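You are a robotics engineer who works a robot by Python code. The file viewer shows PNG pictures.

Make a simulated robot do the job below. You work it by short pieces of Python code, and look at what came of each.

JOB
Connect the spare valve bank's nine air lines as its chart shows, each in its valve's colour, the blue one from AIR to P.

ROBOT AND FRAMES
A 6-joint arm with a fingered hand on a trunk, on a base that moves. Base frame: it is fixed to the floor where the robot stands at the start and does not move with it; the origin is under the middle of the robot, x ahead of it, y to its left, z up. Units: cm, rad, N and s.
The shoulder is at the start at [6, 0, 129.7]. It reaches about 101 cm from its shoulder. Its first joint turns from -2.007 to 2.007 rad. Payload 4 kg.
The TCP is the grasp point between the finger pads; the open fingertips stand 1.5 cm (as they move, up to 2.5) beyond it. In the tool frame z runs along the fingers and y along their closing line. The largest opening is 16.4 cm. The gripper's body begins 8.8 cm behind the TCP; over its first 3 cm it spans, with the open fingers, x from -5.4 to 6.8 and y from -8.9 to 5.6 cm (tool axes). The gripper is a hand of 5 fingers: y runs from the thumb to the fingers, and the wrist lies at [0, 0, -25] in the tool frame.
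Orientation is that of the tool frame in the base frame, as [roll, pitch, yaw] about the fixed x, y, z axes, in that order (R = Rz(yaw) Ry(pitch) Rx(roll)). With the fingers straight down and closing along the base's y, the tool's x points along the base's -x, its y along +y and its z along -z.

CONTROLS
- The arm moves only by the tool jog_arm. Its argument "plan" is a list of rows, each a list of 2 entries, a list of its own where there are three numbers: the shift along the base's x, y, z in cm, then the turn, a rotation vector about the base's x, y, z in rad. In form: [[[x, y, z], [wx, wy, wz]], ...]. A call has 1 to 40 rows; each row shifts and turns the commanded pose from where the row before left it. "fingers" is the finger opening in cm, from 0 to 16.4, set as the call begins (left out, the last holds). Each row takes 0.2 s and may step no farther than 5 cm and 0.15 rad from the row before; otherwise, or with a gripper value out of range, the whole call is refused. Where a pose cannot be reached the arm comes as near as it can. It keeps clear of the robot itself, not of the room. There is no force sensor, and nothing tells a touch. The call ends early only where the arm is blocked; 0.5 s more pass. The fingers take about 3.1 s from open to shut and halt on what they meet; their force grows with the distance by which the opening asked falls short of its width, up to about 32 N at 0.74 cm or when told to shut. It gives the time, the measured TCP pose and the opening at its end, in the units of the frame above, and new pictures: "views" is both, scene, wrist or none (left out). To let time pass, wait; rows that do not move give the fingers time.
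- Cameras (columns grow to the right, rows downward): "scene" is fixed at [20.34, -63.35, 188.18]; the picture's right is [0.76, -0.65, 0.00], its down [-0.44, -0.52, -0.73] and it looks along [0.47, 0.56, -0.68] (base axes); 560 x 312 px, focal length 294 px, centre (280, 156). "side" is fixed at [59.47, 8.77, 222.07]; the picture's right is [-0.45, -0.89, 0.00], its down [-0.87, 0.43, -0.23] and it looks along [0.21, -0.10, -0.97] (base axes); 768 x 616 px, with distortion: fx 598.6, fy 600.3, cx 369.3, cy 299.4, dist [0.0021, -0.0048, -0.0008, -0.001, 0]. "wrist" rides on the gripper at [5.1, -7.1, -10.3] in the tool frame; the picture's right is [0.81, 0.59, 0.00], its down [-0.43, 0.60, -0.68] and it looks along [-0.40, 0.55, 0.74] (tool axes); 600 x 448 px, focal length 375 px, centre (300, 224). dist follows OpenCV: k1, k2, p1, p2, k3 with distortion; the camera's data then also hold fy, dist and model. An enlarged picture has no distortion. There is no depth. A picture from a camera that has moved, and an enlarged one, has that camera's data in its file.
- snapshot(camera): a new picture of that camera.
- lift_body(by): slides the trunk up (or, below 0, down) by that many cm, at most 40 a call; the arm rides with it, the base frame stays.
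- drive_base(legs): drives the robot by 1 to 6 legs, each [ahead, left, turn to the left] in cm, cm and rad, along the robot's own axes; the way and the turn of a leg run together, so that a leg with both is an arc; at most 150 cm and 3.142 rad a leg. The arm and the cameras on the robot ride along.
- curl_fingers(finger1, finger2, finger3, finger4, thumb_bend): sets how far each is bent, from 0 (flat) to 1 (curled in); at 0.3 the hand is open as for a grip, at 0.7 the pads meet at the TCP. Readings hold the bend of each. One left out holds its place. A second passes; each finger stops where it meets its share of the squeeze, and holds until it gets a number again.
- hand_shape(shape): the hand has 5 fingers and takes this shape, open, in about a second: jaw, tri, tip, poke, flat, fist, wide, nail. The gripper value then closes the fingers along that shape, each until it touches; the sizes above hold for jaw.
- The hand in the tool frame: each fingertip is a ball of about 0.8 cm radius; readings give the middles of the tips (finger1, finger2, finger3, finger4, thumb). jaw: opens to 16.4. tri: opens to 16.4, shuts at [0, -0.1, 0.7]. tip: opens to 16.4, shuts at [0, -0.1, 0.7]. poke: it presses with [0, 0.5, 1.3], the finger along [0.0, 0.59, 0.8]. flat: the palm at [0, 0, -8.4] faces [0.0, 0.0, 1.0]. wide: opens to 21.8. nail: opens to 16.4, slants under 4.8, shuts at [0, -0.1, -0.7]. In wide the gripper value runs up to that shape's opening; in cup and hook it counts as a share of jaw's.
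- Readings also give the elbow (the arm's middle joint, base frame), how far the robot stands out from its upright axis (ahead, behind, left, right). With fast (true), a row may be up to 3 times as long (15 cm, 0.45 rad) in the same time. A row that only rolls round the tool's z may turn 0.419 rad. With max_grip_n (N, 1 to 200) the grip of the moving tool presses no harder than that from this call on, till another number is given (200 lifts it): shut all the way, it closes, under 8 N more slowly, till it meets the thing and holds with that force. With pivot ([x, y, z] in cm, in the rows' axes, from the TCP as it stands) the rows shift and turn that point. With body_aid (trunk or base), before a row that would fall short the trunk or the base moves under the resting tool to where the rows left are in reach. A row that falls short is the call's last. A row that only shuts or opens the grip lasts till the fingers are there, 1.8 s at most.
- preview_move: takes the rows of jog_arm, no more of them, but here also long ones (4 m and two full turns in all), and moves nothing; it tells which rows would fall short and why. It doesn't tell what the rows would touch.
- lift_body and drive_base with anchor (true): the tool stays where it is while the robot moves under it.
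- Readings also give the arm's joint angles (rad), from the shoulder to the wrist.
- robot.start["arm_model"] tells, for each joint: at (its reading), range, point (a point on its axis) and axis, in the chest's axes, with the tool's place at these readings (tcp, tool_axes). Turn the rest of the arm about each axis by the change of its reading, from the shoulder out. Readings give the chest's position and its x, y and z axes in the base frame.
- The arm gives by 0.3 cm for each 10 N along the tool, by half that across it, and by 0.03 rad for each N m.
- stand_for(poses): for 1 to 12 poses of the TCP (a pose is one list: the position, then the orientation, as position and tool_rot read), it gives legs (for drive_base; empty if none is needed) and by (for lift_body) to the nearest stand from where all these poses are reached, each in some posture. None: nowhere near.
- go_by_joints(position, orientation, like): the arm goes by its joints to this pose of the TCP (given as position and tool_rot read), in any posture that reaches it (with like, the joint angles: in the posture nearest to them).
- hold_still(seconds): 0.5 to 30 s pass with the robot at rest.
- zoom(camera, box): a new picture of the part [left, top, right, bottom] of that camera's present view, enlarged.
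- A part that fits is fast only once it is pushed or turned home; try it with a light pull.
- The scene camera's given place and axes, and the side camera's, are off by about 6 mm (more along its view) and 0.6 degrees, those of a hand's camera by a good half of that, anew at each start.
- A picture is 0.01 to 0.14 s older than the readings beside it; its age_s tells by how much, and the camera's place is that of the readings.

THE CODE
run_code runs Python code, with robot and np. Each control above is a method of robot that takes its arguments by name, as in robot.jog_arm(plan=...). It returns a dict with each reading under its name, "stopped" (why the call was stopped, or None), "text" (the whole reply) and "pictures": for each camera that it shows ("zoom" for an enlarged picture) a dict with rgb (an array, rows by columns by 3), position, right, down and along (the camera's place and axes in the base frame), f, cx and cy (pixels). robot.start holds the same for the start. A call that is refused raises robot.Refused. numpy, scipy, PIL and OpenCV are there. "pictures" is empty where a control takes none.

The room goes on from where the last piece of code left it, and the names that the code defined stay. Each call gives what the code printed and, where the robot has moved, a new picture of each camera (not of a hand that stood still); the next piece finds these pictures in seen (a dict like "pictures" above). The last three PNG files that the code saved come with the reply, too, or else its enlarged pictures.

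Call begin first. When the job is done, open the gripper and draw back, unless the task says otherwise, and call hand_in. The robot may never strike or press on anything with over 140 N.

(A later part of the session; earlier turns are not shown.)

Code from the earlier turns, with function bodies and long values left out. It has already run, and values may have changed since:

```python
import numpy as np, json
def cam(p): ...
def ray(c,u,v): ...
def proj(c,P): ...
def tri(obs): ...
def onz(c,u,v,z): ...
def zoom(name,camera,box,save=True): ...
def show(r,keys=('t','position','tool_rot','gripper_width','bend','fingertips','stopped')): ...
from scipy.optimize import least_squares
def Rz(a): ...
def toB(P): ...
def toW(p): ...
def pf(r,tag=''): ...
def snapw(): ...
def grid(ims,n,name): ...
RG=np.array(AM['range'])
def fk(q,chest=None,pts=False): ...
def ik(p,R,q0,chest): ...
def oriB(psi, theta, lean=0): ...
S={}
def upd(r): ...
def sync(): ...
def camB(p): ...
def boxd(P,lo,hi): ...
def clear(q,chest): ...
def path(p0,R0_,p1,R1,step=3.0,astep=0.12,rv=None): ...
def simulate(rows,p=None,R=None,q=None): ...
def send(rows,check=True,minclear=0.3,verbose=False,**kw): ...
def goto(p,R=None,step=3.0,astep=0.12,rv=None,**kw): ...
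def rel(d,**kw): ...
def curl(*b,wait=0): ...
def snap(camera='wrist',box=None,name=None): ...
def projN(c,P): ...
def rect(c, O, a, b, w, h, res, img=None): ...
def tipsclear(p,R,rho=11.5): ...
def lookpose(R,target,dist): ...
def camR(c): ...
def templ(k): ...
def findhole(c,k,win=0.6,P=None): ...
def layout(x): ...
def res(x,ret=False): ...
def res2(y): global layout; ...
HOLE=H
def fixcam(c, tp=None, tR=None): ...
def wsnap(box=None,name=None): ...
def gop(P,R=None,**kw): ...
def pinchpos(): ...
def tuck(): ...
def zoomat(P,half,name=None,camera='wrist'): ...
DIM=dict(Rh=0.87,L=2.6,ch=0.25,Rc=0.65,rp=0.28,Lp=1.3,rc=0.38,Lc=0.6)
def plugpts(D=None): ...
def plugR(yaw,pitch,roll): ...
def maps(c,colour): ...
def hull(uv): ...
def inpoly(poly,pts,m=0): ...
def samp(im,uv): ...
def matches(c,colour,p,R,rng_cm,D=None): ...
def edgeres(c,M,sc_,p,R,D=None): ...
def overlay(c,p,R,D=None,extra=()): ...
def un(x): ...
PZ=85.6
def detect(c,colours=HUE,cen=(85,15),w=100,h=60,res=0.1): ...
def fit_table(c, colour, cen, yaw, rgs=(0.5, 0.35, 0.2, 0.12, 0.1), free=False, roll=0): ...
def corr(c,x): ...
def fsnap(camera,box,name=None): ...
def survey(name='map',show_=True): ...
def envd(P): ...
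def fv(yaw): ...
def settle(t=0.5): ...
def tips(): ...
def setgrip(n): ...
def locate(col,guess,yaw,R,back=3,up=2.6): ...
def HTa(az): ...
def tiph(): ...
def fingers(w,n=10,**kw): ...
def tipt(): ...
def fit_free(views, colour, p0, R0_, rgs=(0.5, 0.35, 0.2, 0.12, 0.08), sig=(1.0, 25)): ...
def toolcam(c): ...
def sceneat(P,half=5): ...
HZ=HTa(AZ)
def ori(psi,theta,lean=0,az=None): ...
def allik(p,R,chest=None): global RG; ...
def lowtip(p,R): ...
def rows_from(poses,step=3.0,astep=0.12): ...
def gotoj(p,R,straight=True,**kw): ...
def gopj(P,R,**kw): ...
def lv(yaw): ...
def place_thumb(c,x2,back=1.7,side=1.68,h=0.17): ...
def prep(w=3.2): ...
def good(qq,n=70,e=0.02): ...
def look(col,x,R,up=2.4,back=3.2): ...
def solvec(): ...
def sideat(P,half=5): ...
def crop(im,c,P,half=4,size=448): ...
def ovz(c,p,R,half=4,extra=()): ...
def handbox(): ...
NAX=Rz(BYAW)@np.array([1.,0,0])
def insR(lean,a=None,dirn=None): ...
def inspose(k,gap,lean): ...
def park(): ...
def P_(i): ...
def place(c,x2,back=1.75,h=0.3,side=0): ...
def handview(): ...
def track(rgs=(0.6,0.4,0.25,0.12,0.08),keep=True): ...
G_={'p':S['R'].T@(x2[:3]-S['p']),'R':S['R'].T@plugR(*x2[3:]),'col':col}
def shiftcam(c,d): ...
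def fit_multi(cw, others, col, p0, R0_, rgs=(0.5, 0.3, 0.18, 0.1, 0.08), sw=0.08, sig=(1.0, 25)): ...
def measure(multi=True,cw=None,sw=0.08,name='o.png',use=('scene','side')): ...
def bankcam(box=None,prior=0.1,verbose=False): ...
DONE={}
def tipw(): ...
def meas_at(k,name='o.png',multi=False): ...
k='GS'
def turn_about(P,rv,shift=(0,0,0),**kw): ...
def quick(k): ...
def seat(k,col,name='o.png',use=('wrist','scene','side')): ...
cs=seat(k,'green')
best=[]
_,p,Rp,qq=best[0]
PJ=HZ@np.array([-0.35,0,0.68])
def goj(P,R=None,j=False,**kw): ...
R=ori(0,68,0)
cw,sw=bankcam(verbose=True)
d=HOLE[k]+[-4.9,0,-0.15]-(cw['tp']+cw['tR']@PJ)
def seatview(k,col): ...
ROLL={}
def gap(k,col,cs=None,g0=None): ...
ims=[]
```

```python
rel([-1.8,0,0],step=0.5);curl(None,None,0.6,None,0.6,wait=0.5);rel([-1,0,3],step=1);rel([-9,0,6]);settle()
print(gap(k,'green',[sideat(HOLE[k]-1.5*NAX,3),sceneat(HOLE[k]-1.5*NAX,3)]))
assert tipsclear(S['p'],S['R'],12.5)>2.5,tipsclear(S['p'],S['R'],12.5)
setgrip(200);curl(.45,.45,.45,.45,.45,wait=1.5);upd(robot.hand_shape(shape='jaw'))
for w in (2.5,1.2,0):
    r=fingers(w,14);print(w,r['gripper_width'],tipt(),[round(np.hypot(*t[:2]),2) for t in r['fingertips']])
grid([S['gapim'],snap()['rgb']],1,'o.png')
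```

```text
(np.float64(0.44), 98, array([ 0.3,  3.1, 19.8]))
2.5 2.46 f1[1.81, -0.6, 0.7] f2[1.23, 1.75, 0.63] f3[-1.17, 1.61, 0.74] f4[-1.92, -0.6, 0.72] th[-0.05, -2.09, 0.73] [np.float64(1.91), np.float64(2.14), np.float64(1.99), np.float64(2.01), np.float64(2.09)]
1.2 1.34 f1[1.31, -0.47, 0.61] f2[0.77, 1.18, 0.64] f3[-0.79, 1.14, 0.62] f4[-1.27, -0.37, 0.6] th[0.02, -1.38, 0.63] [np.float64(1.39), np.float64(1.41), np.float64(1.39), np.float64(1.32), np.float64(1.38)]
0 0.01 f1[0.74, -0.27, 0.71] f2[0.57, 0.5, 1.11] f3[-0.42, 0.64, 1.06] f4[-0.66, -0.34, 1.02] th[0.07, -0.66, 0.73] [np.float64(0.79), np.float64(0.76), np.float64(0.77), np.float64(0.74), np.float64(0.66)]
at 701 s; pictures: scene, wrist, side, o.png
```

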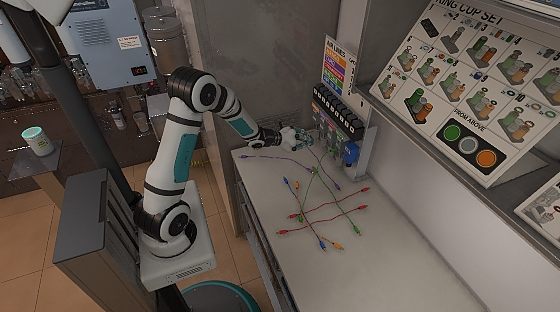

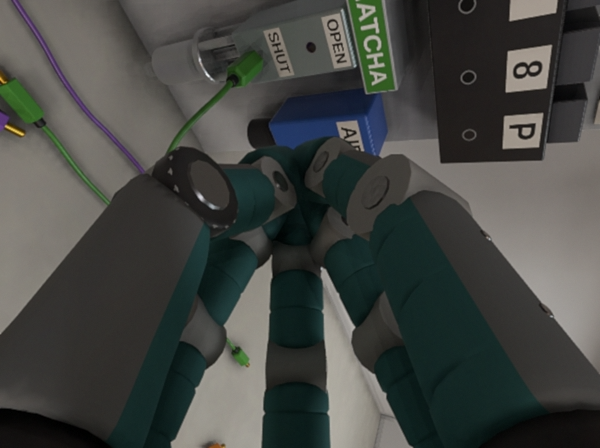

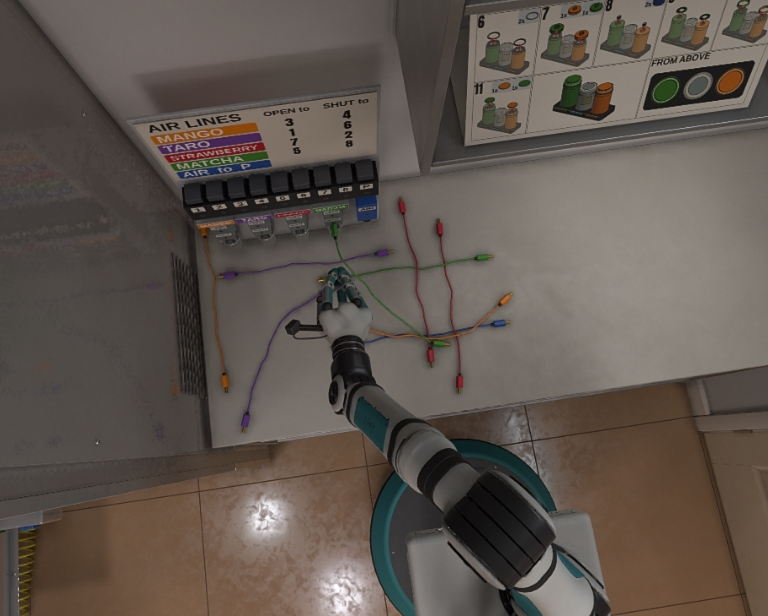

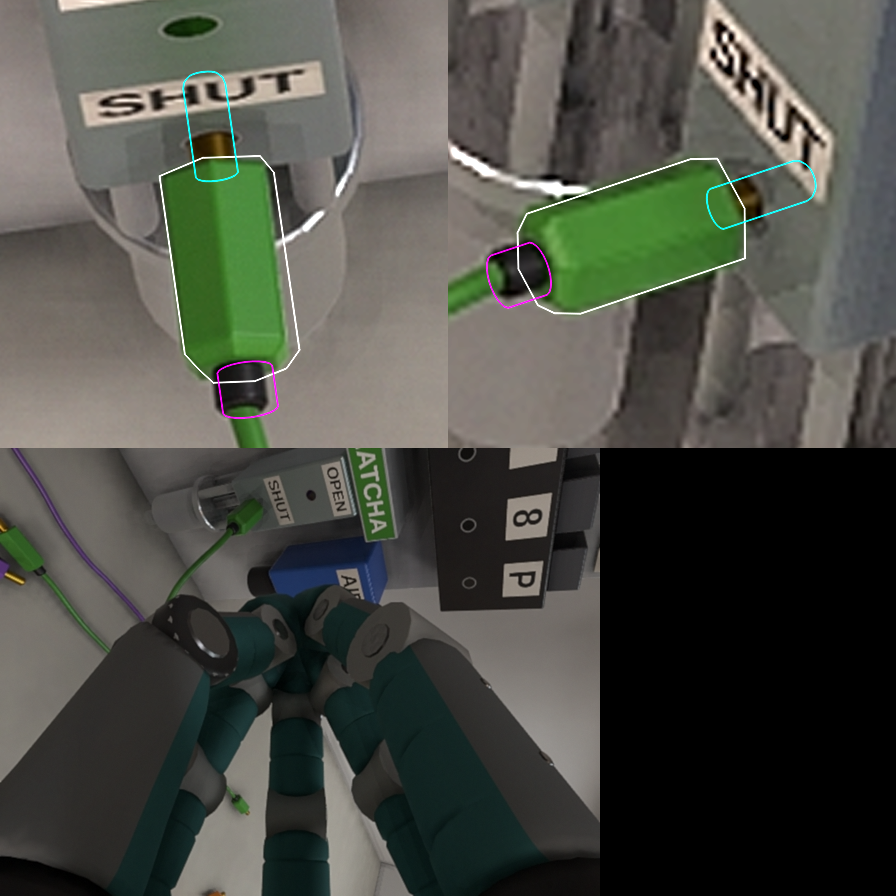

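```python
PC=np.array([0,0,0.7])
def goc(P,R=None,j=False,**kw):
    R=S['cR'] if R is None else R
    return (gotoj if j else goto)(np.array(P,float)-R@PC,R,**kw)
fingers(4.0,10)
R=ori(0,86,0,az=342);print(allik(HOLE[k]-NAX*2-R@PC,R)[0].round(2))
goc(HOLE[k]+[-9,0,6],R,j=True,verbose=True)
goc(HOLE[k]+[-5.5,0,4]);goc(HOLE[k]+[-5.2,0,0],step=1);settle();cw,sw=bankcam(verbose=True)
d=HOLE[k]+[-2.4,0,-0.05]-(cw['tp']+cw['tR']@PC);print(d)
rel([0,d[1],d[2]]);rel([d[0],0,0],step=0.7);settle();cw,sw=bankcam(verbose=True);print(HOLE[k]-(cw['tp']+cw['tR']@PC))
ims=[]
def look2(k,col):
    cs=[sideat(HOLE[k]-1.5*NAX,3),sceneat(HOLE[k]-1.5*NAX,3)]
    return np.vstack([np.clip(ovz(c,HOLE[k],plugR(0,0,30),3)*1.6,0,255).astype('u1') for c in cs])
ims.append(look2(k,'green'))
r=fingers(0,10,max_grip_n=200);print(r['gripper_width'],tipt(),(S['p']-S['cp']).round(2));ims.append(look2(k,'green'))
grid(ims,2,'o.png')
```

```text
[-0.53  1.05  0.    1.64 -2.55  1.11 -1.5 ]
at [ 91.    28.9  105.63] dev [-0.11 -0.03  0.22] [ 0.001  0.002 -0.002] q [-0.6   0.81  0.    1.93 -2.49  1.18 -1.49] None
holes ['GO'] [-0.03 -0.1  -0.03] 0.2
[ 2.904  0.092 -0.077]
holes ['SS', 'GO'] [ 0.01 -0.08  0.04] 0.5
[ 2.393 -0.011 -0.05 ]
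0.94 f1[1.04, -0.42, 0.53] f2[0.81, 1.18, 0.7] f3[-0.75, 1.08, 0.64] f4[-1.05, -0.43, 0.67] th[-0.01, -1.11, 0.58] [-0.13  0.12  0.13]
at 715 s; pictures: scene, wrist, side, o.png
```

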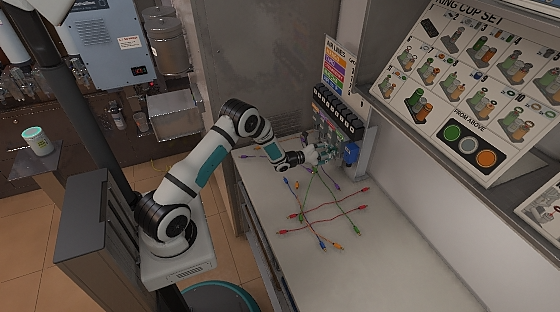

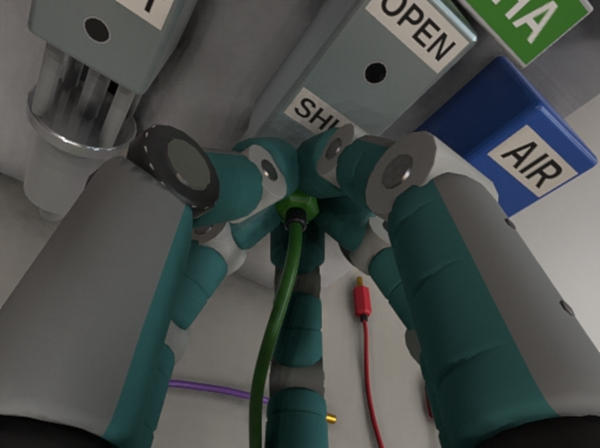

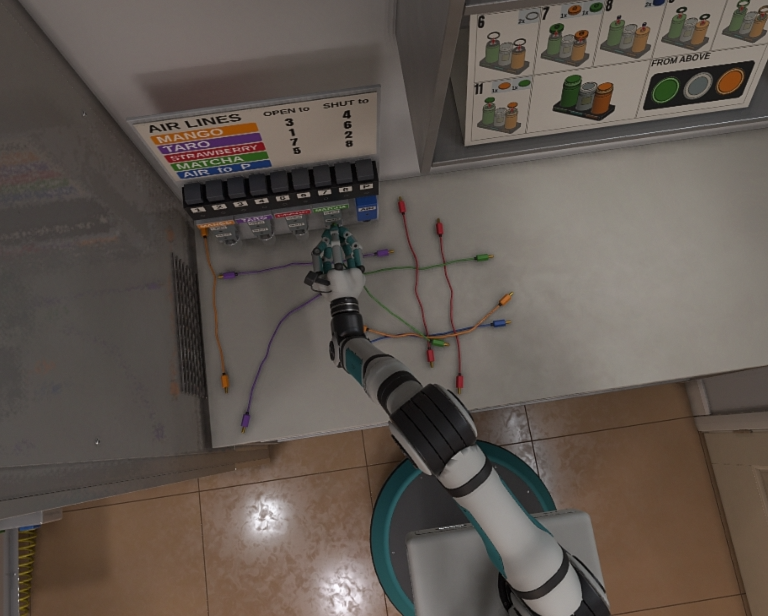

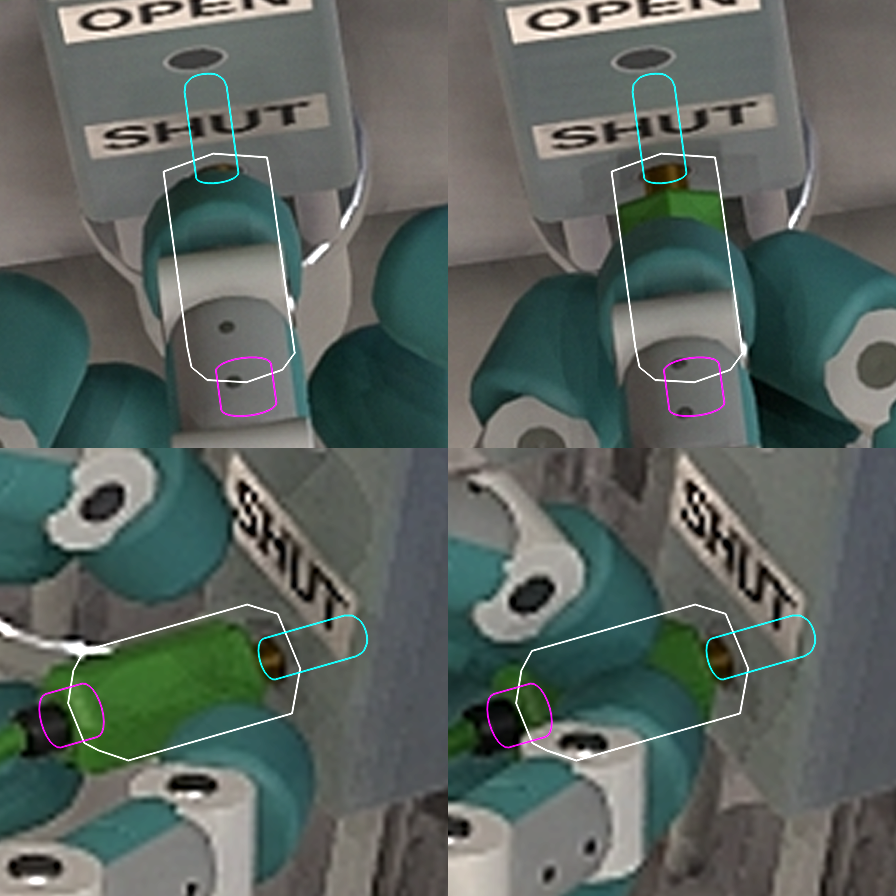

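```python
ims=[]
for i in range(4):
    rel([0.25,0,0],step=0.15);settle();cw,sw=bankcam();print(i,'ring to face',(HOLE[k]-(cw['tp']+cw['tR']@PC)).round(2),'dev',(cw['tp']-S['cp']).round(2),S['r']['gripper_width'],[t[2] for t in S['r']['fingertips']]);ims.append(look2(k,'green'))
grid(ims,4,'o.png')
```

```text
0 ring to face [ 2.29 -0.06  0.  ] dev [-0.24 -0.03  0.08] 0.97 [0.53, 0.6, 0.63, 0.54, 0.58]
at [97.75 28.99 99.41] dev [-0.56 -0.04  0.08] [-0.001  0.001  0.002] q [-0.53  1.05  0.    1.64 -2.55  1.12 -1.5 ] None
1 ring to face [ 2.23 -0.06  0.02] dev [-0.44 -0.03  0.05] 0.98 [0.53, 0.6, 0.63, 0.54, 0.55]
at [97.87 29.11 99.22] dev [-0.68  0.09 -0.11] [-0.002  0.001 -0.   ] q [-0.53  1.05  0.    1.64 -2.55  1.12 -1.5 ] None
2 ring to face [ 2.15 -0.09  0.03] dev [-0.6  -0.    0.05] 0.95 [0.53, 0.6, 0.63, 0.54, 0.55]
3 ring to face [ 1.76 -0.07  0.03] dev [-0.47 -0.03  0.05] 0.95 [0.53, 0.6, 0.63, 0.54, 0.55]
at 719 s; pictures: scene, wrist, side, o.png
```

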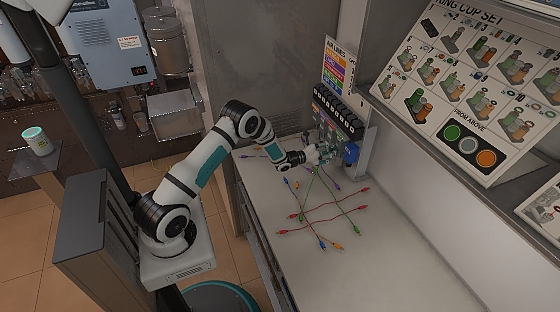

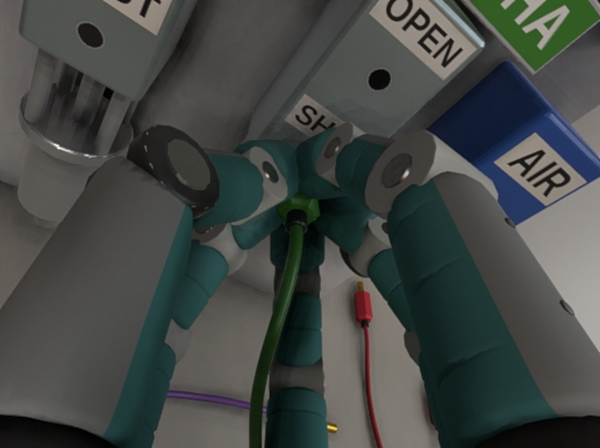

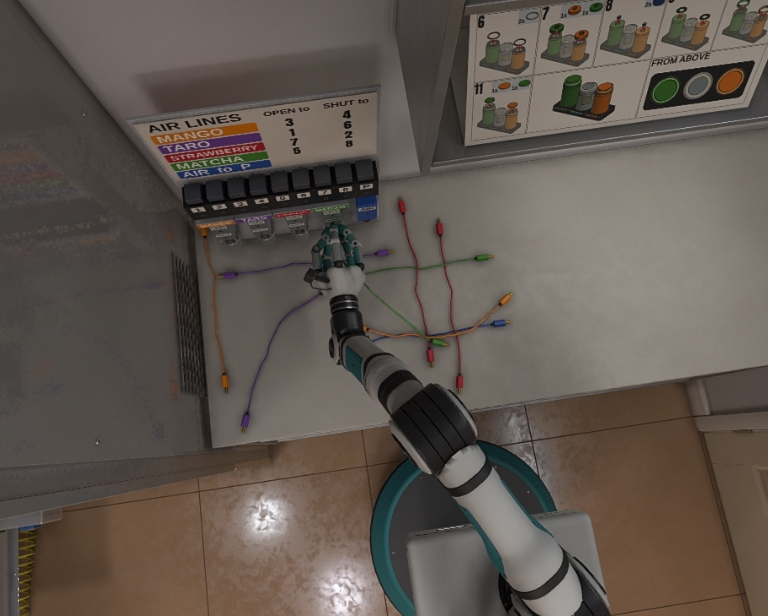

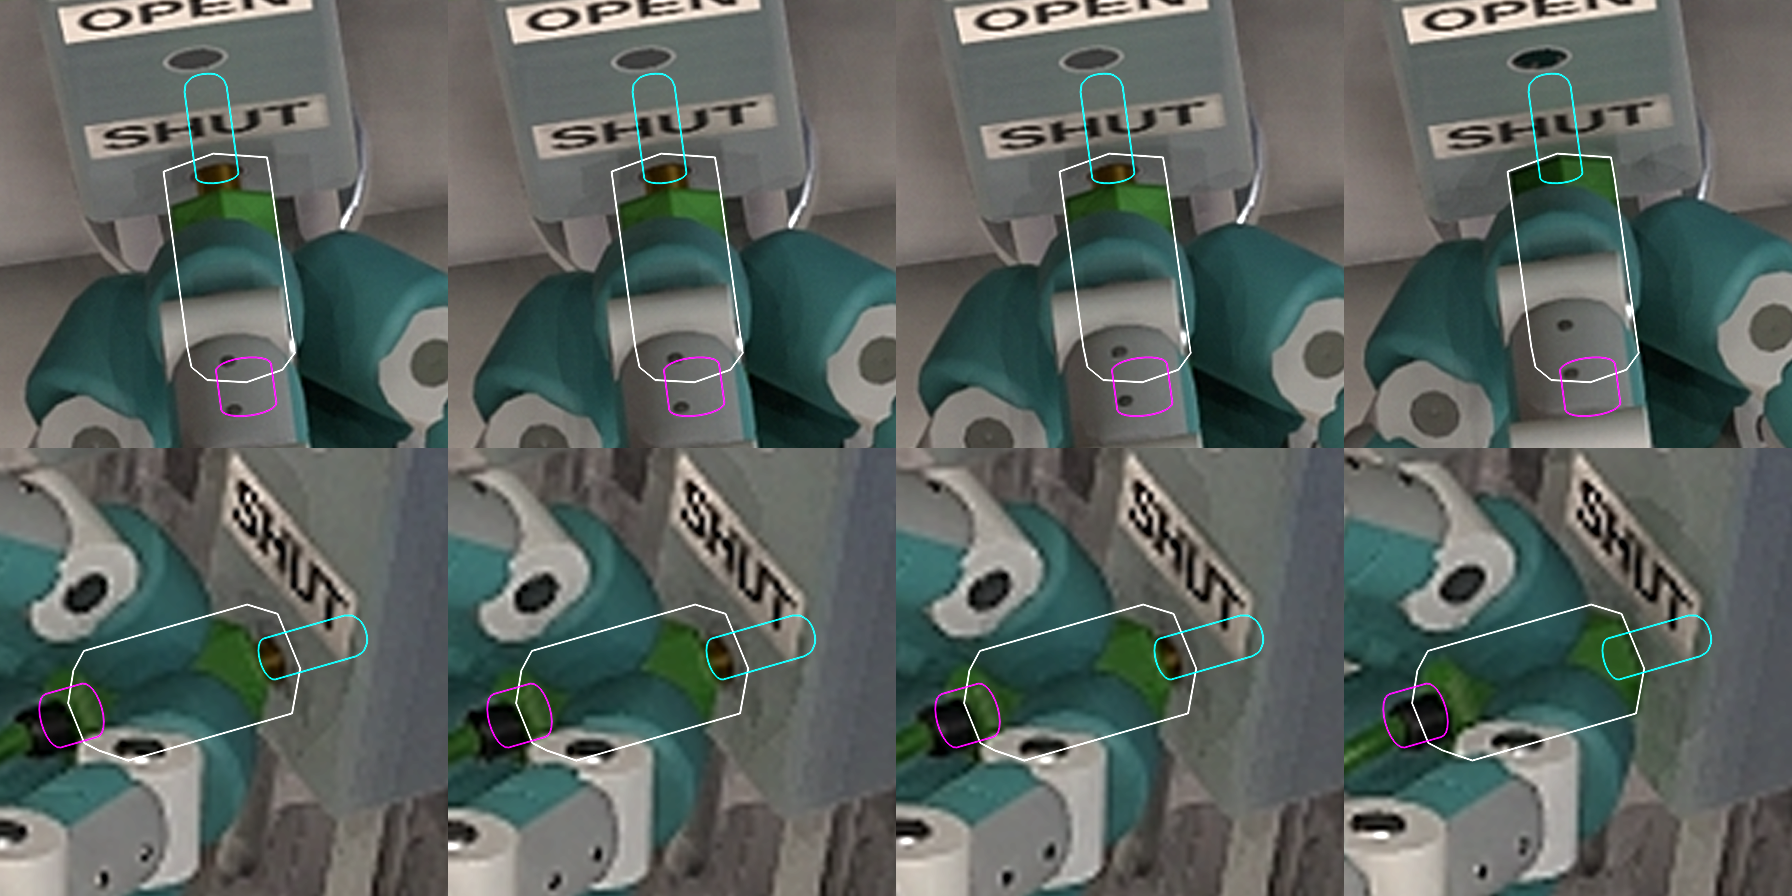

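```python
ims=[]
rel([-0.42,0,0],step=0.15);settle();cw,sw=bankcam();print((HOLE[k]-(cw['tp']+cw['tR']@PC)).round(2),(cw['tp']-S['cp']).round(2))
rel([-0.2,0,0],step=0.1);settle();cw,sw=bankcam();print((HOLE[k]-(cw['tp']+cw['tR']@PC)).round(2),(cw['tp']-S['cp']).round(2));ims.append(look2(k,'green'))
rel([0.15,0,0]);fingers(4.0,8);rel([-3.0,0,0],step=0.8);rel([-1,0,4],step=1);rel([-6,0,4]);settle()
print(gap(k,'green',[sideat(HOLE[k]-1.5*NAX,3),sceneat(HOLE[k]-1.5*NAX,3)]));ims.append(look2(k,'green'))
DONE['GS']='green'
grid(ims,2,'o.png');park();survey();
```

```text
[ 1.78 -0.05 -0.01] [-0.07 -0.04  0.09]
[ 1.81 -0.04 -0.01] [ 0.11 -0.06  0.09]
(np.float64(-0.01), 95, array([ 0.1,  2.3, 28.3]))
0 blue [76.25 32.41] 90.0 (161, 0.013)
1 blue [76.23 -6.84] -90.0 (154, 0.01)
2 green [92.34 33.38] 89.4 (158, 0.014)
3 green [73.44  8.15] -116.4 (160, 0.014)
4 green [92.35 -5.91] -90.1 (155, 0.013)
5 orange [70.68 58.26] -177.7 (162, 0.015)
6 orange [80.46 27.59] 65.0 (160, 0.028)
7 orange [82.29 -9.05] -55.2 (153, 0.009)
8 purple [96.64 56.56] 90.1 (156, 0.01)
9 purple [61.41 54.96] 160.6 (162, 0.011)
10 purple [90.34 31.54] -63.9 (157, 0.015)
11 purple [96.93 17.26] -89.0 (157, 0.013)
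12 red [109.02  12.31] 1.3 (148, 0.009)
13 red [69.8  11.45] 179.7 (160, 0.013)
14 red [63.03  6.12] 168.7 (161, 0.01)
15 red [102.22   4.15] -3.2 (149, 0.011)
at 734 s; pictures: scene, wrist, side, o.png, map.png
```

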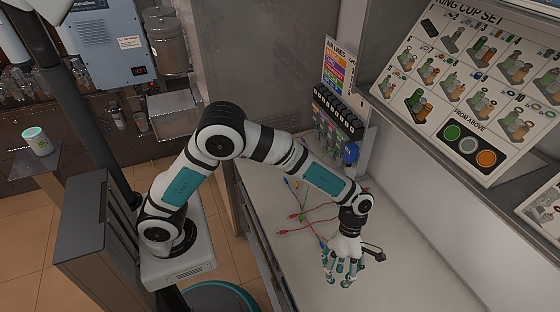

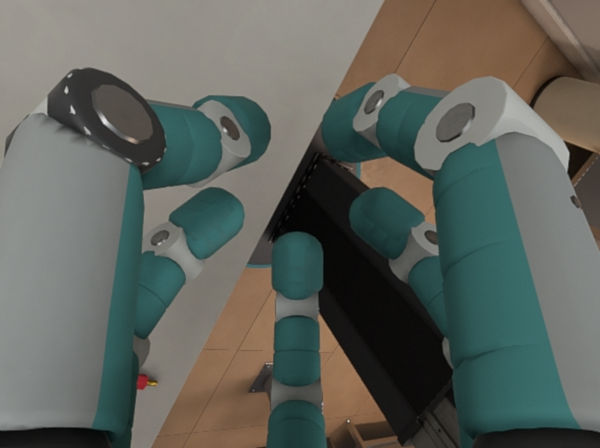

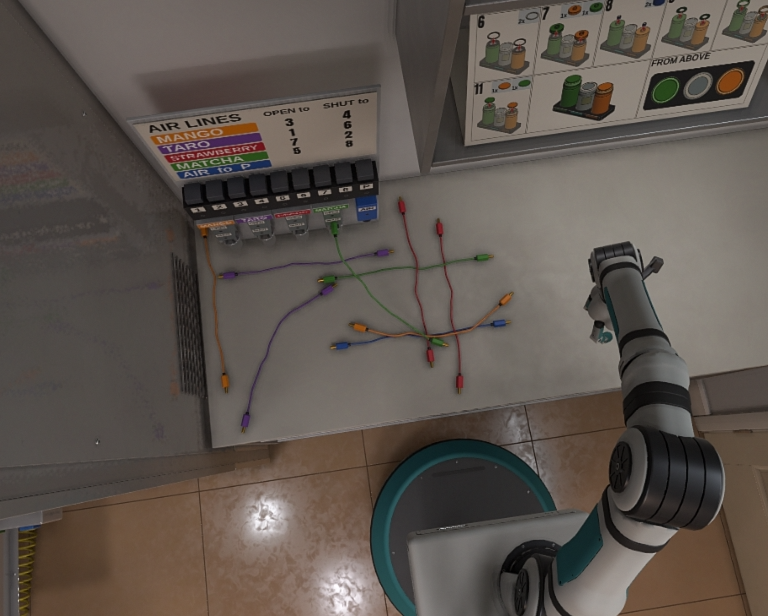

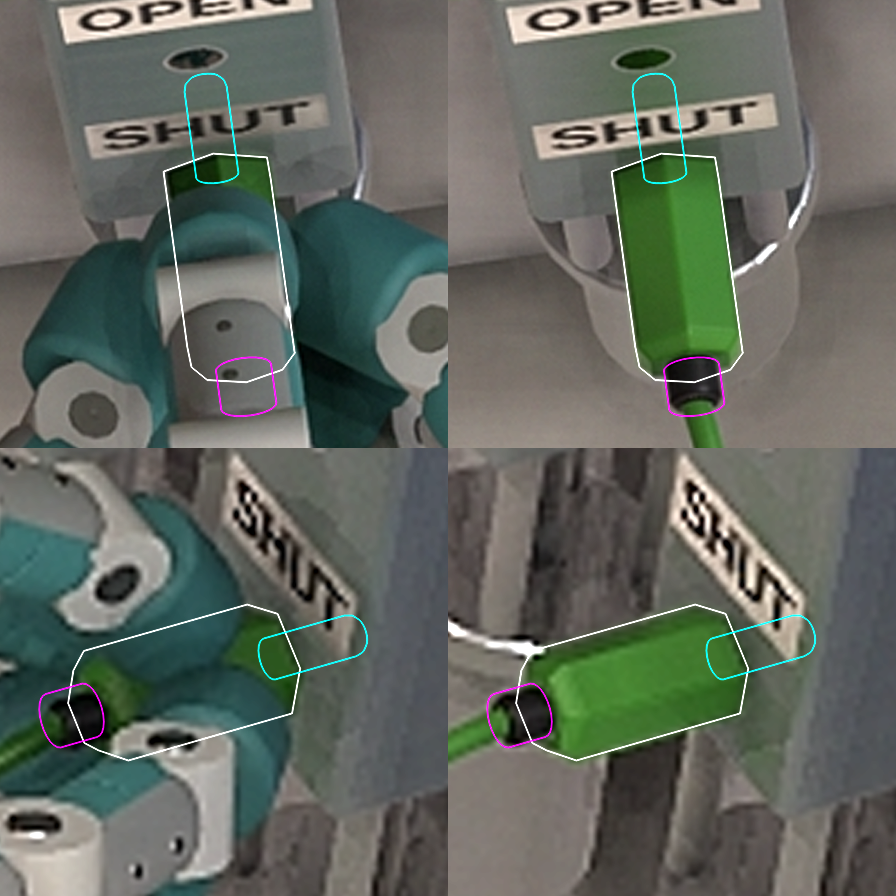

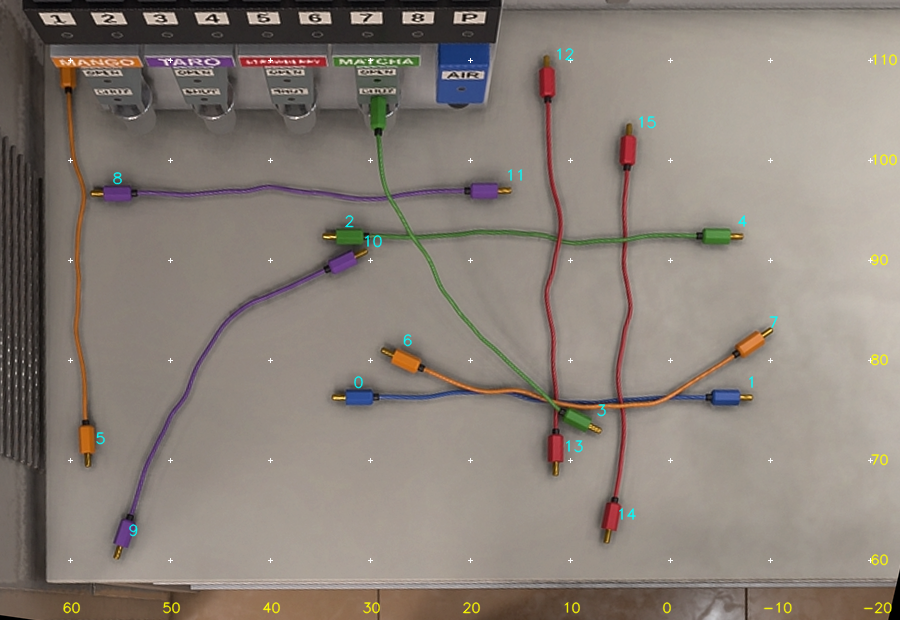

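```python
PINT=HZ@np.array([-0.5,0,-0.35])
def okq(q): return bool(np.all(q>=RG[:,0]+0.02*(RG[:,0]<0)) and np.all(q<=RG[:,1]-0.02*(RG[:,1]>0)))
for dz in (0,10,22):
  ch=(S['chest'][0]+[0,0,dz],S['chest'][1]);print('trunk',dz)
  for P in [(72,44),(72,30),(72,12),(82,25),(82,0)]:
    s=''
    for hd in (-190,-170,-150,-130,-110,-90,-60,-30,0,30):
        R=ori(hd+4,45,5);q,q2,e=allik(np.r_[P,85.9]-R@PINT,R,ch)
        cl=clear(q,ch)[0] if e<1e-3 else -9
        s+=f' {hd}:'+('ok' if e<1e-3 and okq(q) and cl>0.3 else 'reach' if e>=1e-3 else 'hit' if cl<=0.3 else 'J6' if q[5]>1.39 else 'J7' if abs(q[6])>2.98 else 'J5')
    print('  ',P,s)
```

```text
trunk 0
   (72, 44)  -190:reach -170:reach -150:reach -130:reach -110:reach -90:hit -60:hit -30:ok 0:ok 30:J5
   (72, 30)  -190:J6 -170:J6 -150:J6 -130:J6 -110:J6 -90:ok -60:ok -30:ok 0:ok 30:J5
   (72, 12)  -190:J6 -170:J6 -150:J6 -130:ok -110:ok -90:ok -60:ok -30:ok 0:J5 30:ok
   (82, 25)  -190:reach -170:reach -150:reach -130:reach -110:J6 -90:ok -60:ok -30:ok 0:ok 30:ok
   (82, 0)  -190:J6 -170:J6 -150:J6 -130:J6 -110:ok -90:ok -60:ok -30:ok 0:ok 30:ok
trunk 10
   (72, 44)  -190:reach -170:reach -150:reach -130:reach -110:reach -90:reach -60:hit -30:ok 0:ok 30:J5
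   (72, 30)  -190:J6 -170:J6 -150:J6 -130:J6 -110:J6 -90:ok -60:ok -30:ok 0:ok 30:J5
   (72, 12)  -190:J6 -170:J6 -150:ok -130:ok -110:ok -90:ok -60:ok -30:ok 0:J5 30:ok
   (82, 25)  -190:reach -170:reach -150:reach -130:reach -110:reach -90:ok -60:ok -30:ok 0:ok 30:ok
   (82, 0)  -190:reach -170:reach -150:J6 -130:ok -110:ok -90:ok -60:ok -30:ok 0:J5 30:ok
trunk 22
   (72, 44)  -190:reach -170:reach -150:reach -130:reach -110:reach -90:reach -60:reach -30:ok 0:ok 30:J5
   (72, 30)  -190:reach -170:reach -150:reach -130:reach -110:reach -90:ok -60:ok -30:ok 0:ok 30:J5
   (72, 12)  -190:J6 -170:J6 -150:J6 -130:ok -110:ok -90:ok -60:ok -30:ok 0:J5 30:ok
   (82, 25)  -190:reach -170:reach -150:reach -130:reach -110:reach -90:reach -60:ok -30:ok 0:ok 30:ok
   (82, 0)  -190:reach -170:reach -150:reach -130:reach -110:ok -90:ok -60:ok -30:ok 0:J5 30:ok
at 734 s; pictures: none, as the robot has not moved
```

```python
def wrap(a): return (a+180)%360-180
def tucked():
    b=S['r']['bend'];T=np.array(S['r']['fingertips'])@HZ
    return b[3]>0.97 and b[0]>0.86 and abs(T[2,2]+0.75)<0.25 and abs(T[4,2]+0.75)<0.25 and T[2,1]>2 and T[4,1]<-2
def pick(col,x,th=45,h=0.3,hover=10,back=1.8):
    global ims,G_
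    x=x.copy();x[3]=wrap(x[3]);x[2]=PZ
    if not tucked(): prep(3.0)
    R=ori(x[3]+4,th,5);gopj(x[:3]-3.8*fv(x[3])+[0,0,hover],R)
    c,x2=look(col,x,R,back=3.8)
    if abs(x2[3]-x[3])>3 or np.linalg.norm(x2[:2]-x[:2])>0.5:
        x=x2.copy();x[2]=PZ;R=ori(x[3]+4,th,5);c,x2=look(col,x,R,back=3.8)
    assert abs(x2[2]-PZ)<0.3,'plug not on the counter'
    d=place(c,x2,back=back,h=h)
    rel([d[0],d[1],0]);rel([0,0,d[2]],step=0.7);setgrip(14);d0=S['p']-S['cp'];print('down',d0.round(2),tiph())
    assert np.linalg.norm(d0)<0.65
    for i in range(2): curl(None,0.8,0.8,None,0.8,wait=1.5)
    print('closed',tiph())
    rel([0,0,0.8],step=0.4);settle();rel([0,0,4],step=0.4);settle();print('lifted',tiph())
    a=HZ@np.array([0.66,0,0.75]);G_={'p':HZ@np.array([0.3,0.4,1.6]),'R':S['R'].T@plugR(x2[3],-4,0),'col':col}
    measure();assert G_['score'][0]>30,'plug not seen in the hand'
pick('green',P_(4))
```

```text
f1[-1.26, 1.02, -2.29] f2[1.88, 1.32, -0.77] f3[-0.78, 2.24, -0.85] f4[2.12, 0.05, -4.95] th[-0.75, -2.14, -0.72] [0.88, 0.69, 0.69, 1.0, 0.58]
look [ 92.29  -5.94  85.63 -90.55   1.05   1.45] (117, 0.006)
down [-0.02  0.03  0.15] f1[-1.18, 0.91, -2.99] f2[1.88, 1.32, -0.77] f3[-0.56, 2.14, -0.77] f4[2.14, -0.08, -5.41] th[-0.75, -2.14, -0.72]
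closed f1[-1.2, 0.9, -2.77] f2[1.13, 0.72, -0.24] f3[-0.33, 1.48, -0.16] f4[2.14, -0.08, -5.41] th[-0.28, -0.85, 0.18]
lifted f1[-1.2, 0.9, -2.77] f2[0.85, 0.7, -0.27] f3[-0.56, 1.51, -0.1] f4[2.14, -0.08, -5.41] th[-0.25, -0.9, 0.21]
measure: face [92.15 -6.1  89.69] axis [ 0.023 -0.998 -0.058] | hand [0.29 0.41 1.89] [0.67 0.04 0.74] alpha 42 [56, 83, 19] [ 0.01  0.05 -0.01]
at 767 s; pictures: scene, wrist, side, look.png, o.png
```

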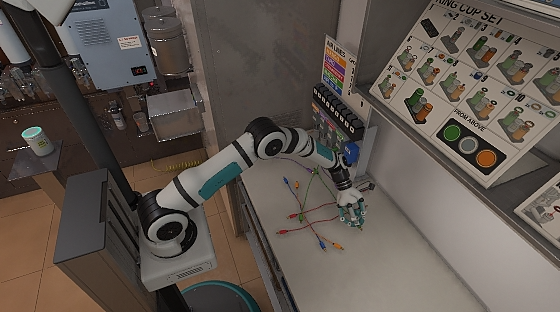

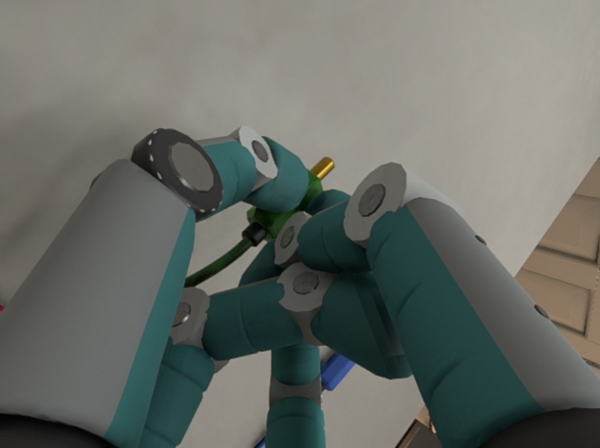

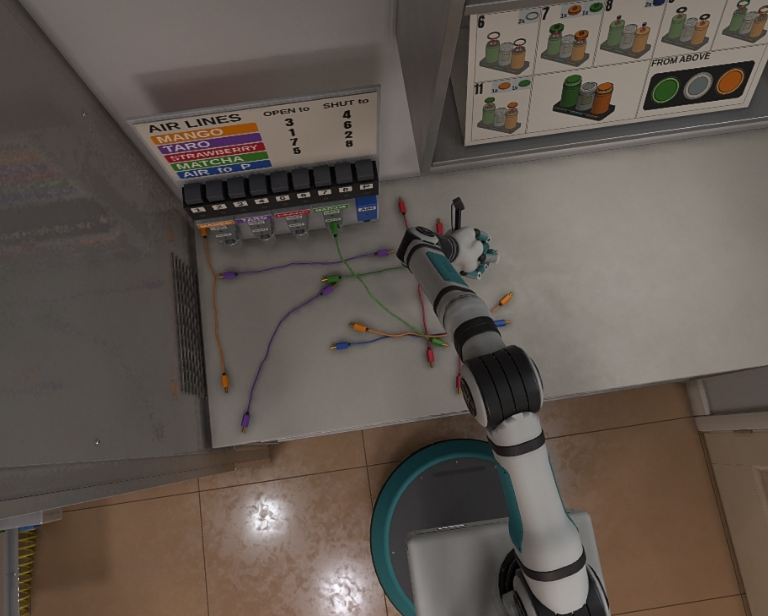

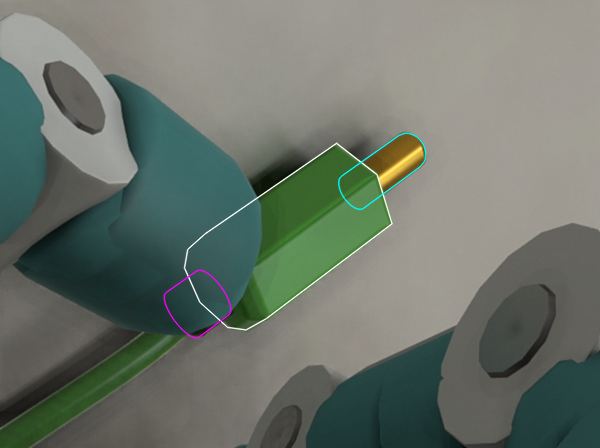

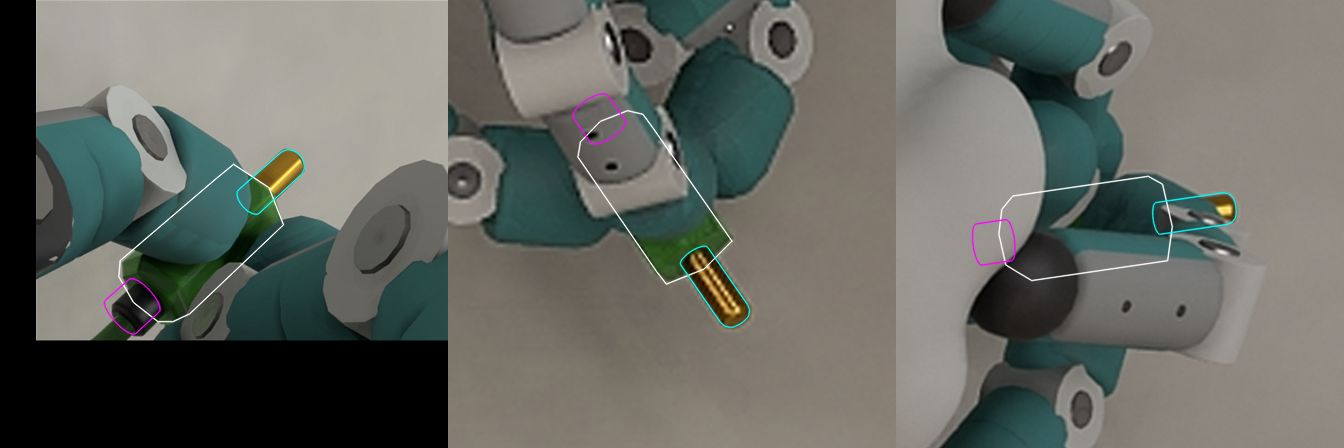

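```python
import inspect
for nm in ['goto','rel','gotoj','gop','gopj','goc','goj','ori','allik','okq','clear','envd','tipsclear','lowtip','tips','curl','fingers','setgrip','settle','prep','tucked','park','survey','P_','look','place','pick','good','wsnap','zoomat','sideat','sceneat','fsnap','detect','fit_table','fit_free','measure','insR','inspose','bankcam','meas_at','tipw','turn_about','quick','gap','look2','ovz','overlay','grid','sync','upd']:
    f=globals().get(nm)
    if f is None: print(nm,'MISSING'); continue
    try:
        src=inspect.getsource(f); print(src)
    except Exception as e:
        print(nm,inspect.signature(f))
print(S['p'],S['q'])
a=robot.snapshot(camera='side')
from PIL import Image
Image.fromarray(a['pictures']['side']['rgb']).save('s.png')
```

```text
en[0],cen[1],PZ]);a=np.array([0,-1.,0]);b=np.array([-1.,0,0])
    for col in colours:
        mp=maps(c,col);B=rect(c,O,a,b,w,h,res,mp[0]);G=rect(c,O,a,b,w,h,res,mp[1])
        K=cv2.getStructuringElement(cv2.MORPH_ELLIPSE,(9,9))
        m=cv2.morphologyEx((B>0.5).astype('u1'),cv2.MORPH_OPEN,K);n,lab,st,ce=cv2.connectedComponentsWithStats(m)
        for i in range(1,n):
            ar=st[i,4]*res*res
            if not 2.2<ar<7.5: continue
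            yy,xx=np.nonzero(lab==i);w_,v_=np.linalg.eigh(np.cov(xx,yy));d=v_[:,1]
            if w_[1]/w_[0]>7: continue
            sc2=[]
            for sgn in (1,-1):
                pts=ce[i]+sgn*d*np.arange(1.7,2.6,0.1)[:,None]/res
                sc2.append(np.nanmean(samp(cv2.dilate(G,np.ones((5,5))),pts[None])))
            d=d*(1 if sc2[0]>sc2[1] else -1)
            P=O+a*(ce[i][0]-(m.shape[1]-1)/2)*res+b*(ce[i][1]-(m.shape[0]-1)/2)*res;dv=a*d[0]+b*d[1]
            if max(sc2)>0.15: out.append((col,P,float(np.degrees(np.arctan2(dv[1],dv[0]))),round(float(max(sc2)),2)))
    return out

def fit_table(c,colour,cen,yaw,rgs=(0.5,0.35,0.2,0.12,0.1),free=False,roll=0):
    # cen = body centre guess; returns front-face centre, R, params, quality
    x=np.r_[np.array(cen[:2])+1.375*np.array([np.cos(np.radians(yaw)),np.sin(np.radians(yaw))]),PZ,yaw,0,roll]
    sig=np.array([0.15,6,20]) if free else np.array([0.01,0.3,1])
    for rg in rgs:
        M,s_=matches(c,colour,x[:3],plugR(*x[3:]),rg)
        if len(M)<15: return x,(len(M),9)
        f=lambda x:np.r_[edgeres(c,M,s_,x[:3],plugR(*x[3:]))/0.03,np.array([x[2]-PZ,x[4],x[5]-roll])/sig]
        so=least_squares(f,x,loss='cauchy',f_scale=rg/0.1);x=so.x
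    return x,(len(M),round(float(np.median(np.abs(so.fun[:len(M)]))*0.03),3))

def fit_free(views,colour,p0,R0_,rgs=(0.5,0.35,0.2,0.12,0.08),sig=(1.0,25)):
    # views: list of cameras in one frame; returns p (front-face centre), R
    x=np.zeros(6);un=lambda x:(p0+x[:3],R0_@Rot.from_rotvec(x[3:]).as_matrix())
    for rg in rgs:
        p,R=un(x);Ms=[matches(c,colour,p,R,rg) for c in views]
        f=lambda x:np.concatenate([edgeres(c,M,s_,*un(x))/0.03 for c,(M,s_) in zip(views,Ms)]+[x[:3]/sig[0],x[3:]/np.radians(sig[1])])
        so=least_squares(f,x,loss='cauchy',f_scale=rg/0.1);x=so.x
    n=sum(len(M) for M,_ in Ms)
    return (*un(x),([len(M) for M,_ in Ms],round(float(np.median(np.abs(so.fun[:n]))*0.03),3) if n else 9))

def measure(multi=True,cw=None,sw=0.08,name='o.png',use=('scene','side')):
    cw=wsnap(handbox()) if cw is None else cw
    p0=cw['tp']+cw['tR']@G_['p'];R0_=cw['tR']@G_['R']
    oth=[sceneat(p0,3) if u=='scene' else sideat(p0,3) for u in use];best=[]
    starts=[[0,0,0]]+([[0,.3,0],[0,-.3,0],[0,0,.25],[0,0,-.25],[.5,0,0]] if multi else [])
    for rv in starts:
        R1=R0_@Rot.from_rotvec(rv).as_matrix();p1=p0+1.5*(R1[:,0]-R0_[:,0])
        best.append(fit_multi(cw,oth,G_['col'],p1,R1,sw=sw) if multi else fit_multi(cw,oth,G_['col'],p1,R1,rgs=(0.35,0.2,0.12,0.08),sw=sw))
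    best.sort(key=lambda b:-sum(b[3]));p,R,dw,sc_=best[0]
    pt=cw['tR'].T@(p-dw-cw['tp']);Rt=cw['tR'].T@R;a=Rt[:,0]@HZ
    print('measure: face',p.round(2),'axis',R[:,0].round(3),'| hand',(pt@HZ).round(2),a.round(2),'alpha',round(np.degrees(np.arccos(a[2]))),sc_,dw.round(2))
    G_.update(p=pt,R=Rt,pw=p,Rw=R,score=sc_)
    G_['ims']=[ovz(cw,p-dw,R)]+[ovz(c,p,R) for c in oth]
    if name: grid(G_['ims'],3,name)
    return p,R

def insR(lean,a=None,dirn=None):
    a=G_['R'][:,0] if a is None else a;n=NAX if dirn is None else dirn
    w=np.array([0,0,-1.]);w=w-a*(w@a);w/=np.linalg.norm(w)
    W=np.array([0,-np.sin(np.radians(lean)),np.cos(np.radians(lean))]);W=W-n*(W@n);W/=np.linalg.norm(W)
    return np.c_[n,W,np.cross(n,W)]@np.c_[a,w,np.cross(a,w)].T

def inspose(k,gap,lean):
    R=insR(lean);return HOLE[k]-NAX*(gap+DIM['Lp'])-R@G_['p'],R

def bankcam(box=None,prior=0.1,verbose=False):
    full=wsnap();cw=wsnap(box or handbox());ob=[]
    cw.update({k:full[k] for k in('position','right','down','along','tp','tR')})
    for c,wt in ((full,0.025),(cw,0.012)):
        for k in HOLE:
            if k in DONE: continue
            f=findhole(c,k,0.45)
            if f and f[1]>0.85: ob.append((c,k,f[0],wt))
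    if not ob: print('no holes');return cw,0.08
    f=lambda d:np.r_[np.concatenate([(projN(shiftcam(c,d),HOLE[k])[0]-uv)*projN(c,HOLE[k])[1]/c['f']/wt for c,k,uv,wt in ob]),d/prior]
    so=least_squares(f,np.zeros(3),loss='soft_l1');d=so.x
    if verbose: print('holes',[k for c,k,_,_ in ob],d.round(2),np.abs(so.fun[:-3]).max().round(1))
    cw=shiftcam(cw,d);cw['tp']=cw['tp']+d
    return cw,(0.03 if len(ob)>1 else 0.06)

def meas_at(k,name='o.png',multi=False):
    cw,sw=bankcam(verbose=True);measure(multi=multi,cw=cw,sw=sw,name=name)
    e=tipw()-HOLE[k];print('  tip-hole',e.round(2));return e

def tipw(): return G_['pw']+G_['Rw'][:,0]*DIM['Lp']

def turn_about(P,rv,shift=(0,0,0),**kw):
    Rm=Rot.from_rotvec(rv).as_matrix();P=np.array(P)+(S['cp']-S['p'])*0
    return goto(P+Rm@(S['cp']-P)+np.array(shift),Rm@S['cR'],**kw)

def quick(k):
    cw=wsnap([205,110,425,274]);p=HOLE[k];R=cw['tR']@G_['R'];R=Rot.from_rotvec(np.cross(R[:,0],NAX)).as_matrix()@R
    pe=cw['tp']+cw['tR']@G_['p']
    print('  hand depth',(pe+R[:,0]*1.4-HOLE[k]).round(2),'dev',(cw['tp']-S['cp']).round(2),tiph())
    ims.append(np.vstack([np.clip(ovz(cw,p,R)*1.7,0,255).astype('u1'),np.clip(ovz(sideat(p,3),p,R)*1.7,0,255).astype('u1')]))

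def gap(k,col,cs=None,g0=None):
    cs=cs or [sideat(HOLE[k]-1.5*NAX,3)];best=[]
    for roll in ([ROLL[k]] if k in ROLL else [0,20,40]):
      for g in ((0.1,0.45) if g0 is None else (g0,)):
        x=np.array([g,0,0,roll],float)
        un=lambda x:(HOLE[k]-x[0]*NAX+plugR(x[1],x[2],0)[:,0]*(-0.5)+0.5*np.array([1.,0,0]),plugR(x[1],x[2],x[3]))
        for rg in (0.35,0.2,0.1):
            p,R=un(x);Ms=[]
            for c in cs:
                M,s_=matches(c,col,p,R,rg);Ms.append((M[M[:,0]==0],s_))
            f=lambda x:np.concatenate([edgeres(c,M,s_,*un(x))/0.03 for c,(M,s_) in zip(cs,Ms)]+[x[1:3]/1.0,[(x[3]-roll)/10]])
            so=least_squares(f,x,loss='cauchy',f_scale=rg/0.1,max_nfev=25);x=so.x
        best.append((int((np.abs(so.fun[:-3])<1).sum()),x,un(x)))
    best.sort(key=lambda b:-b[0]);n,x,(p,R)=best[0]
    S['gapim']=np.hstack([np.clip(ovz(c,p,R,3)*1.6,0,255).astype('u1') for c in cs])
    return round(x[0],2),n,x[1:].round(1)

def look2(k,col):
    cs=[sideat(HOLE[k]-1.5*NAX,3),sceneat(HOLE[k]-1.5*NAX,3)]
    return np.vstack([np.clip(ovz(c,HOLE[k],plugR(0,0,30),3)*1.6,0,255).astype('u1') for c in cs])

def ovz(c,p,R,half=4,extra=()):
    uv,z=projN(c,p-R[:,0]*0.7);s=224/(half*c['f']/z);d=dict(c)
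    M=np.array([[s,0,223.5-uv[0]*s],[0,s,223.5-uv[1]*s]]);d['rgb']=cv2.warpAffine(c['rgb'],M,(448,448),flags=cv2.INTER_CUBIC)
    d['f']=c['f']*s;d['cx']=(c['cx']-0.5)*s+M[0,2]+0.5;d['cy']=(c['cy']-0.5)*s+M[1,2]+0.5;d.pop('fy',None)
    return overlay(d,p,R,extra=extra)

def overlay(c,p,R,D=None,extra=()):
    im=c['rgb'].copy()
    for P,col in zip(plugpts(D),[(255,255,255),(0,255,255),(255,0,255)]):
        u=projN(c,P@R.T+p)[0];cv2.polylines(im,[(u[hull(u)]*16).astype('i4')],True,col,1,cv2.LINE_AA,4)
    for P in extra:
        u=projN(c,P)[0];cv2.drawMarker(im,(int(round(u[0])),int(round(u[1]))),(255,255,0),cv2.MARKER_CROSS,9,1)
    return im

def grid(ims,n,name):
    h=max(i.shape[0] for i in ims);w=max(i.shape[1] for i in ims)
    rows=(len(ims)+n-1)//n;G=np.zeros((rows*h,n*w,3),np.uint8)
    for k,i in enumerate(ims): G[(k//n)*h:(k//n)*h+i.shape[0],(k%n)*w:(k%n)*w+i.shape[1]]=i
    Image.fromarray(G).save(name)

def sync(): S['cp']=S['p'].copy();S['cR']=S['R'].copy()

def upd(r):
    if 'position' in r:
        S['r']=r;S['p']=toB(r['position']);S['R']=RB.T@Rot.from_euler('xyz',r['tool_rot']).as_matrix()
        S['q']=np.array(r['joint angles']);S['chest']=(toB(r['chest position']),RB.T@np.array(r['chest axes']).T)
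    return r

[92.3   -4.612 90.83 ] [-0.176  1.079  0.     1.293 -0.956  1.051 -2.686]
at 767 s; pictures: s.png
```

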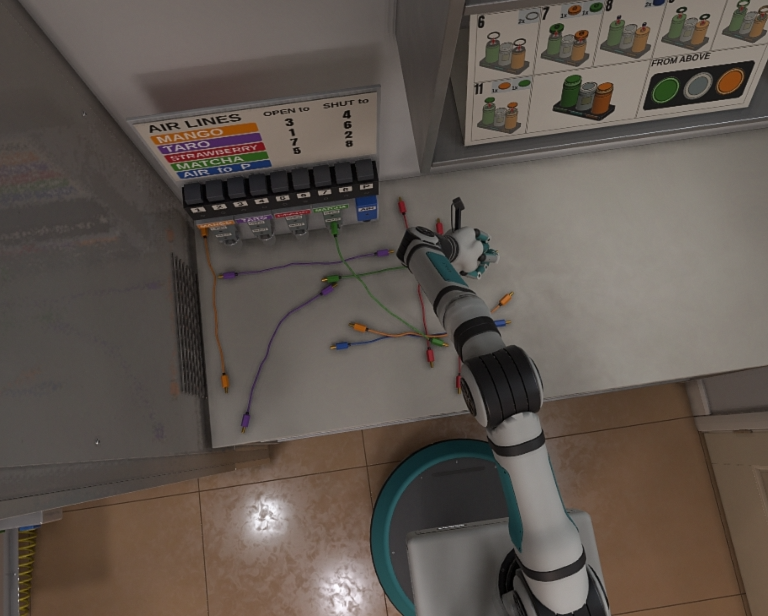

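```python
Image.fromarray(a['pictures']['side']['rgb'][:10,:10]).save('s.png')
```

```text
at 767 s; pictures: s.png
```

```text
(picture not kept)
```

```python
print(PINT,PC,HZ,DIM,G_['p'],G_['R'])
Image.fromarray(a['pictures']['side']['rgb'][:10,:10]).save('s.png')
```

```text
[-0.476 -0.155 -0.35 ] [0.  0.  0.7] [[ 0.951 -0.309  0.   ]
 [ 0.309  0.951  0.   ]
 [ 0.     0.     1.   ]] {'Rh': 0.805, 'L': 2.75, 'ch': 0.25, 'Rc': 0.586, 'rp': 0.285, 'Lp': 1.4, 'rc': 0.37, 'Lc': 0.55} [0.147 0.482 1.891] [[ 0.62   0.264  0.739]
 [ 0.248 -0.959  0.135]
 [ 0.744  0.1   -0.66 ]]
at 767 s; pictures: s.png
```

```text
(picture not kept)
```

```python
def over(name='s.png',box=[170,130,590,466]):
    c=fsnap('side',box);im=np.clip(c['rgb']*1.25,0,255).astype('u1')
    if name: Image.fromarray(im).save(name)
    return im
rel([0,-16,0],step=2.0);a=over(None)
rel([-2,-17,0],step=2.0);b=over(None)
print(tiph(),S['q'])
grid([a,b],2,'s.png')
```

```text
f1[-1.2, 0.9, -2.77] f2[0.85, 0.7, -0.27] f3[-0.56, 1.51, -0.1] f4[2.14, -0.08, -5.41] th[-0.24, -0.83, 0.2] [ 0.339  1.098  0.     1.251 -1.169  0.745 -2.936]
at 772 s; pictures: scene, wrist, side, s.png
```

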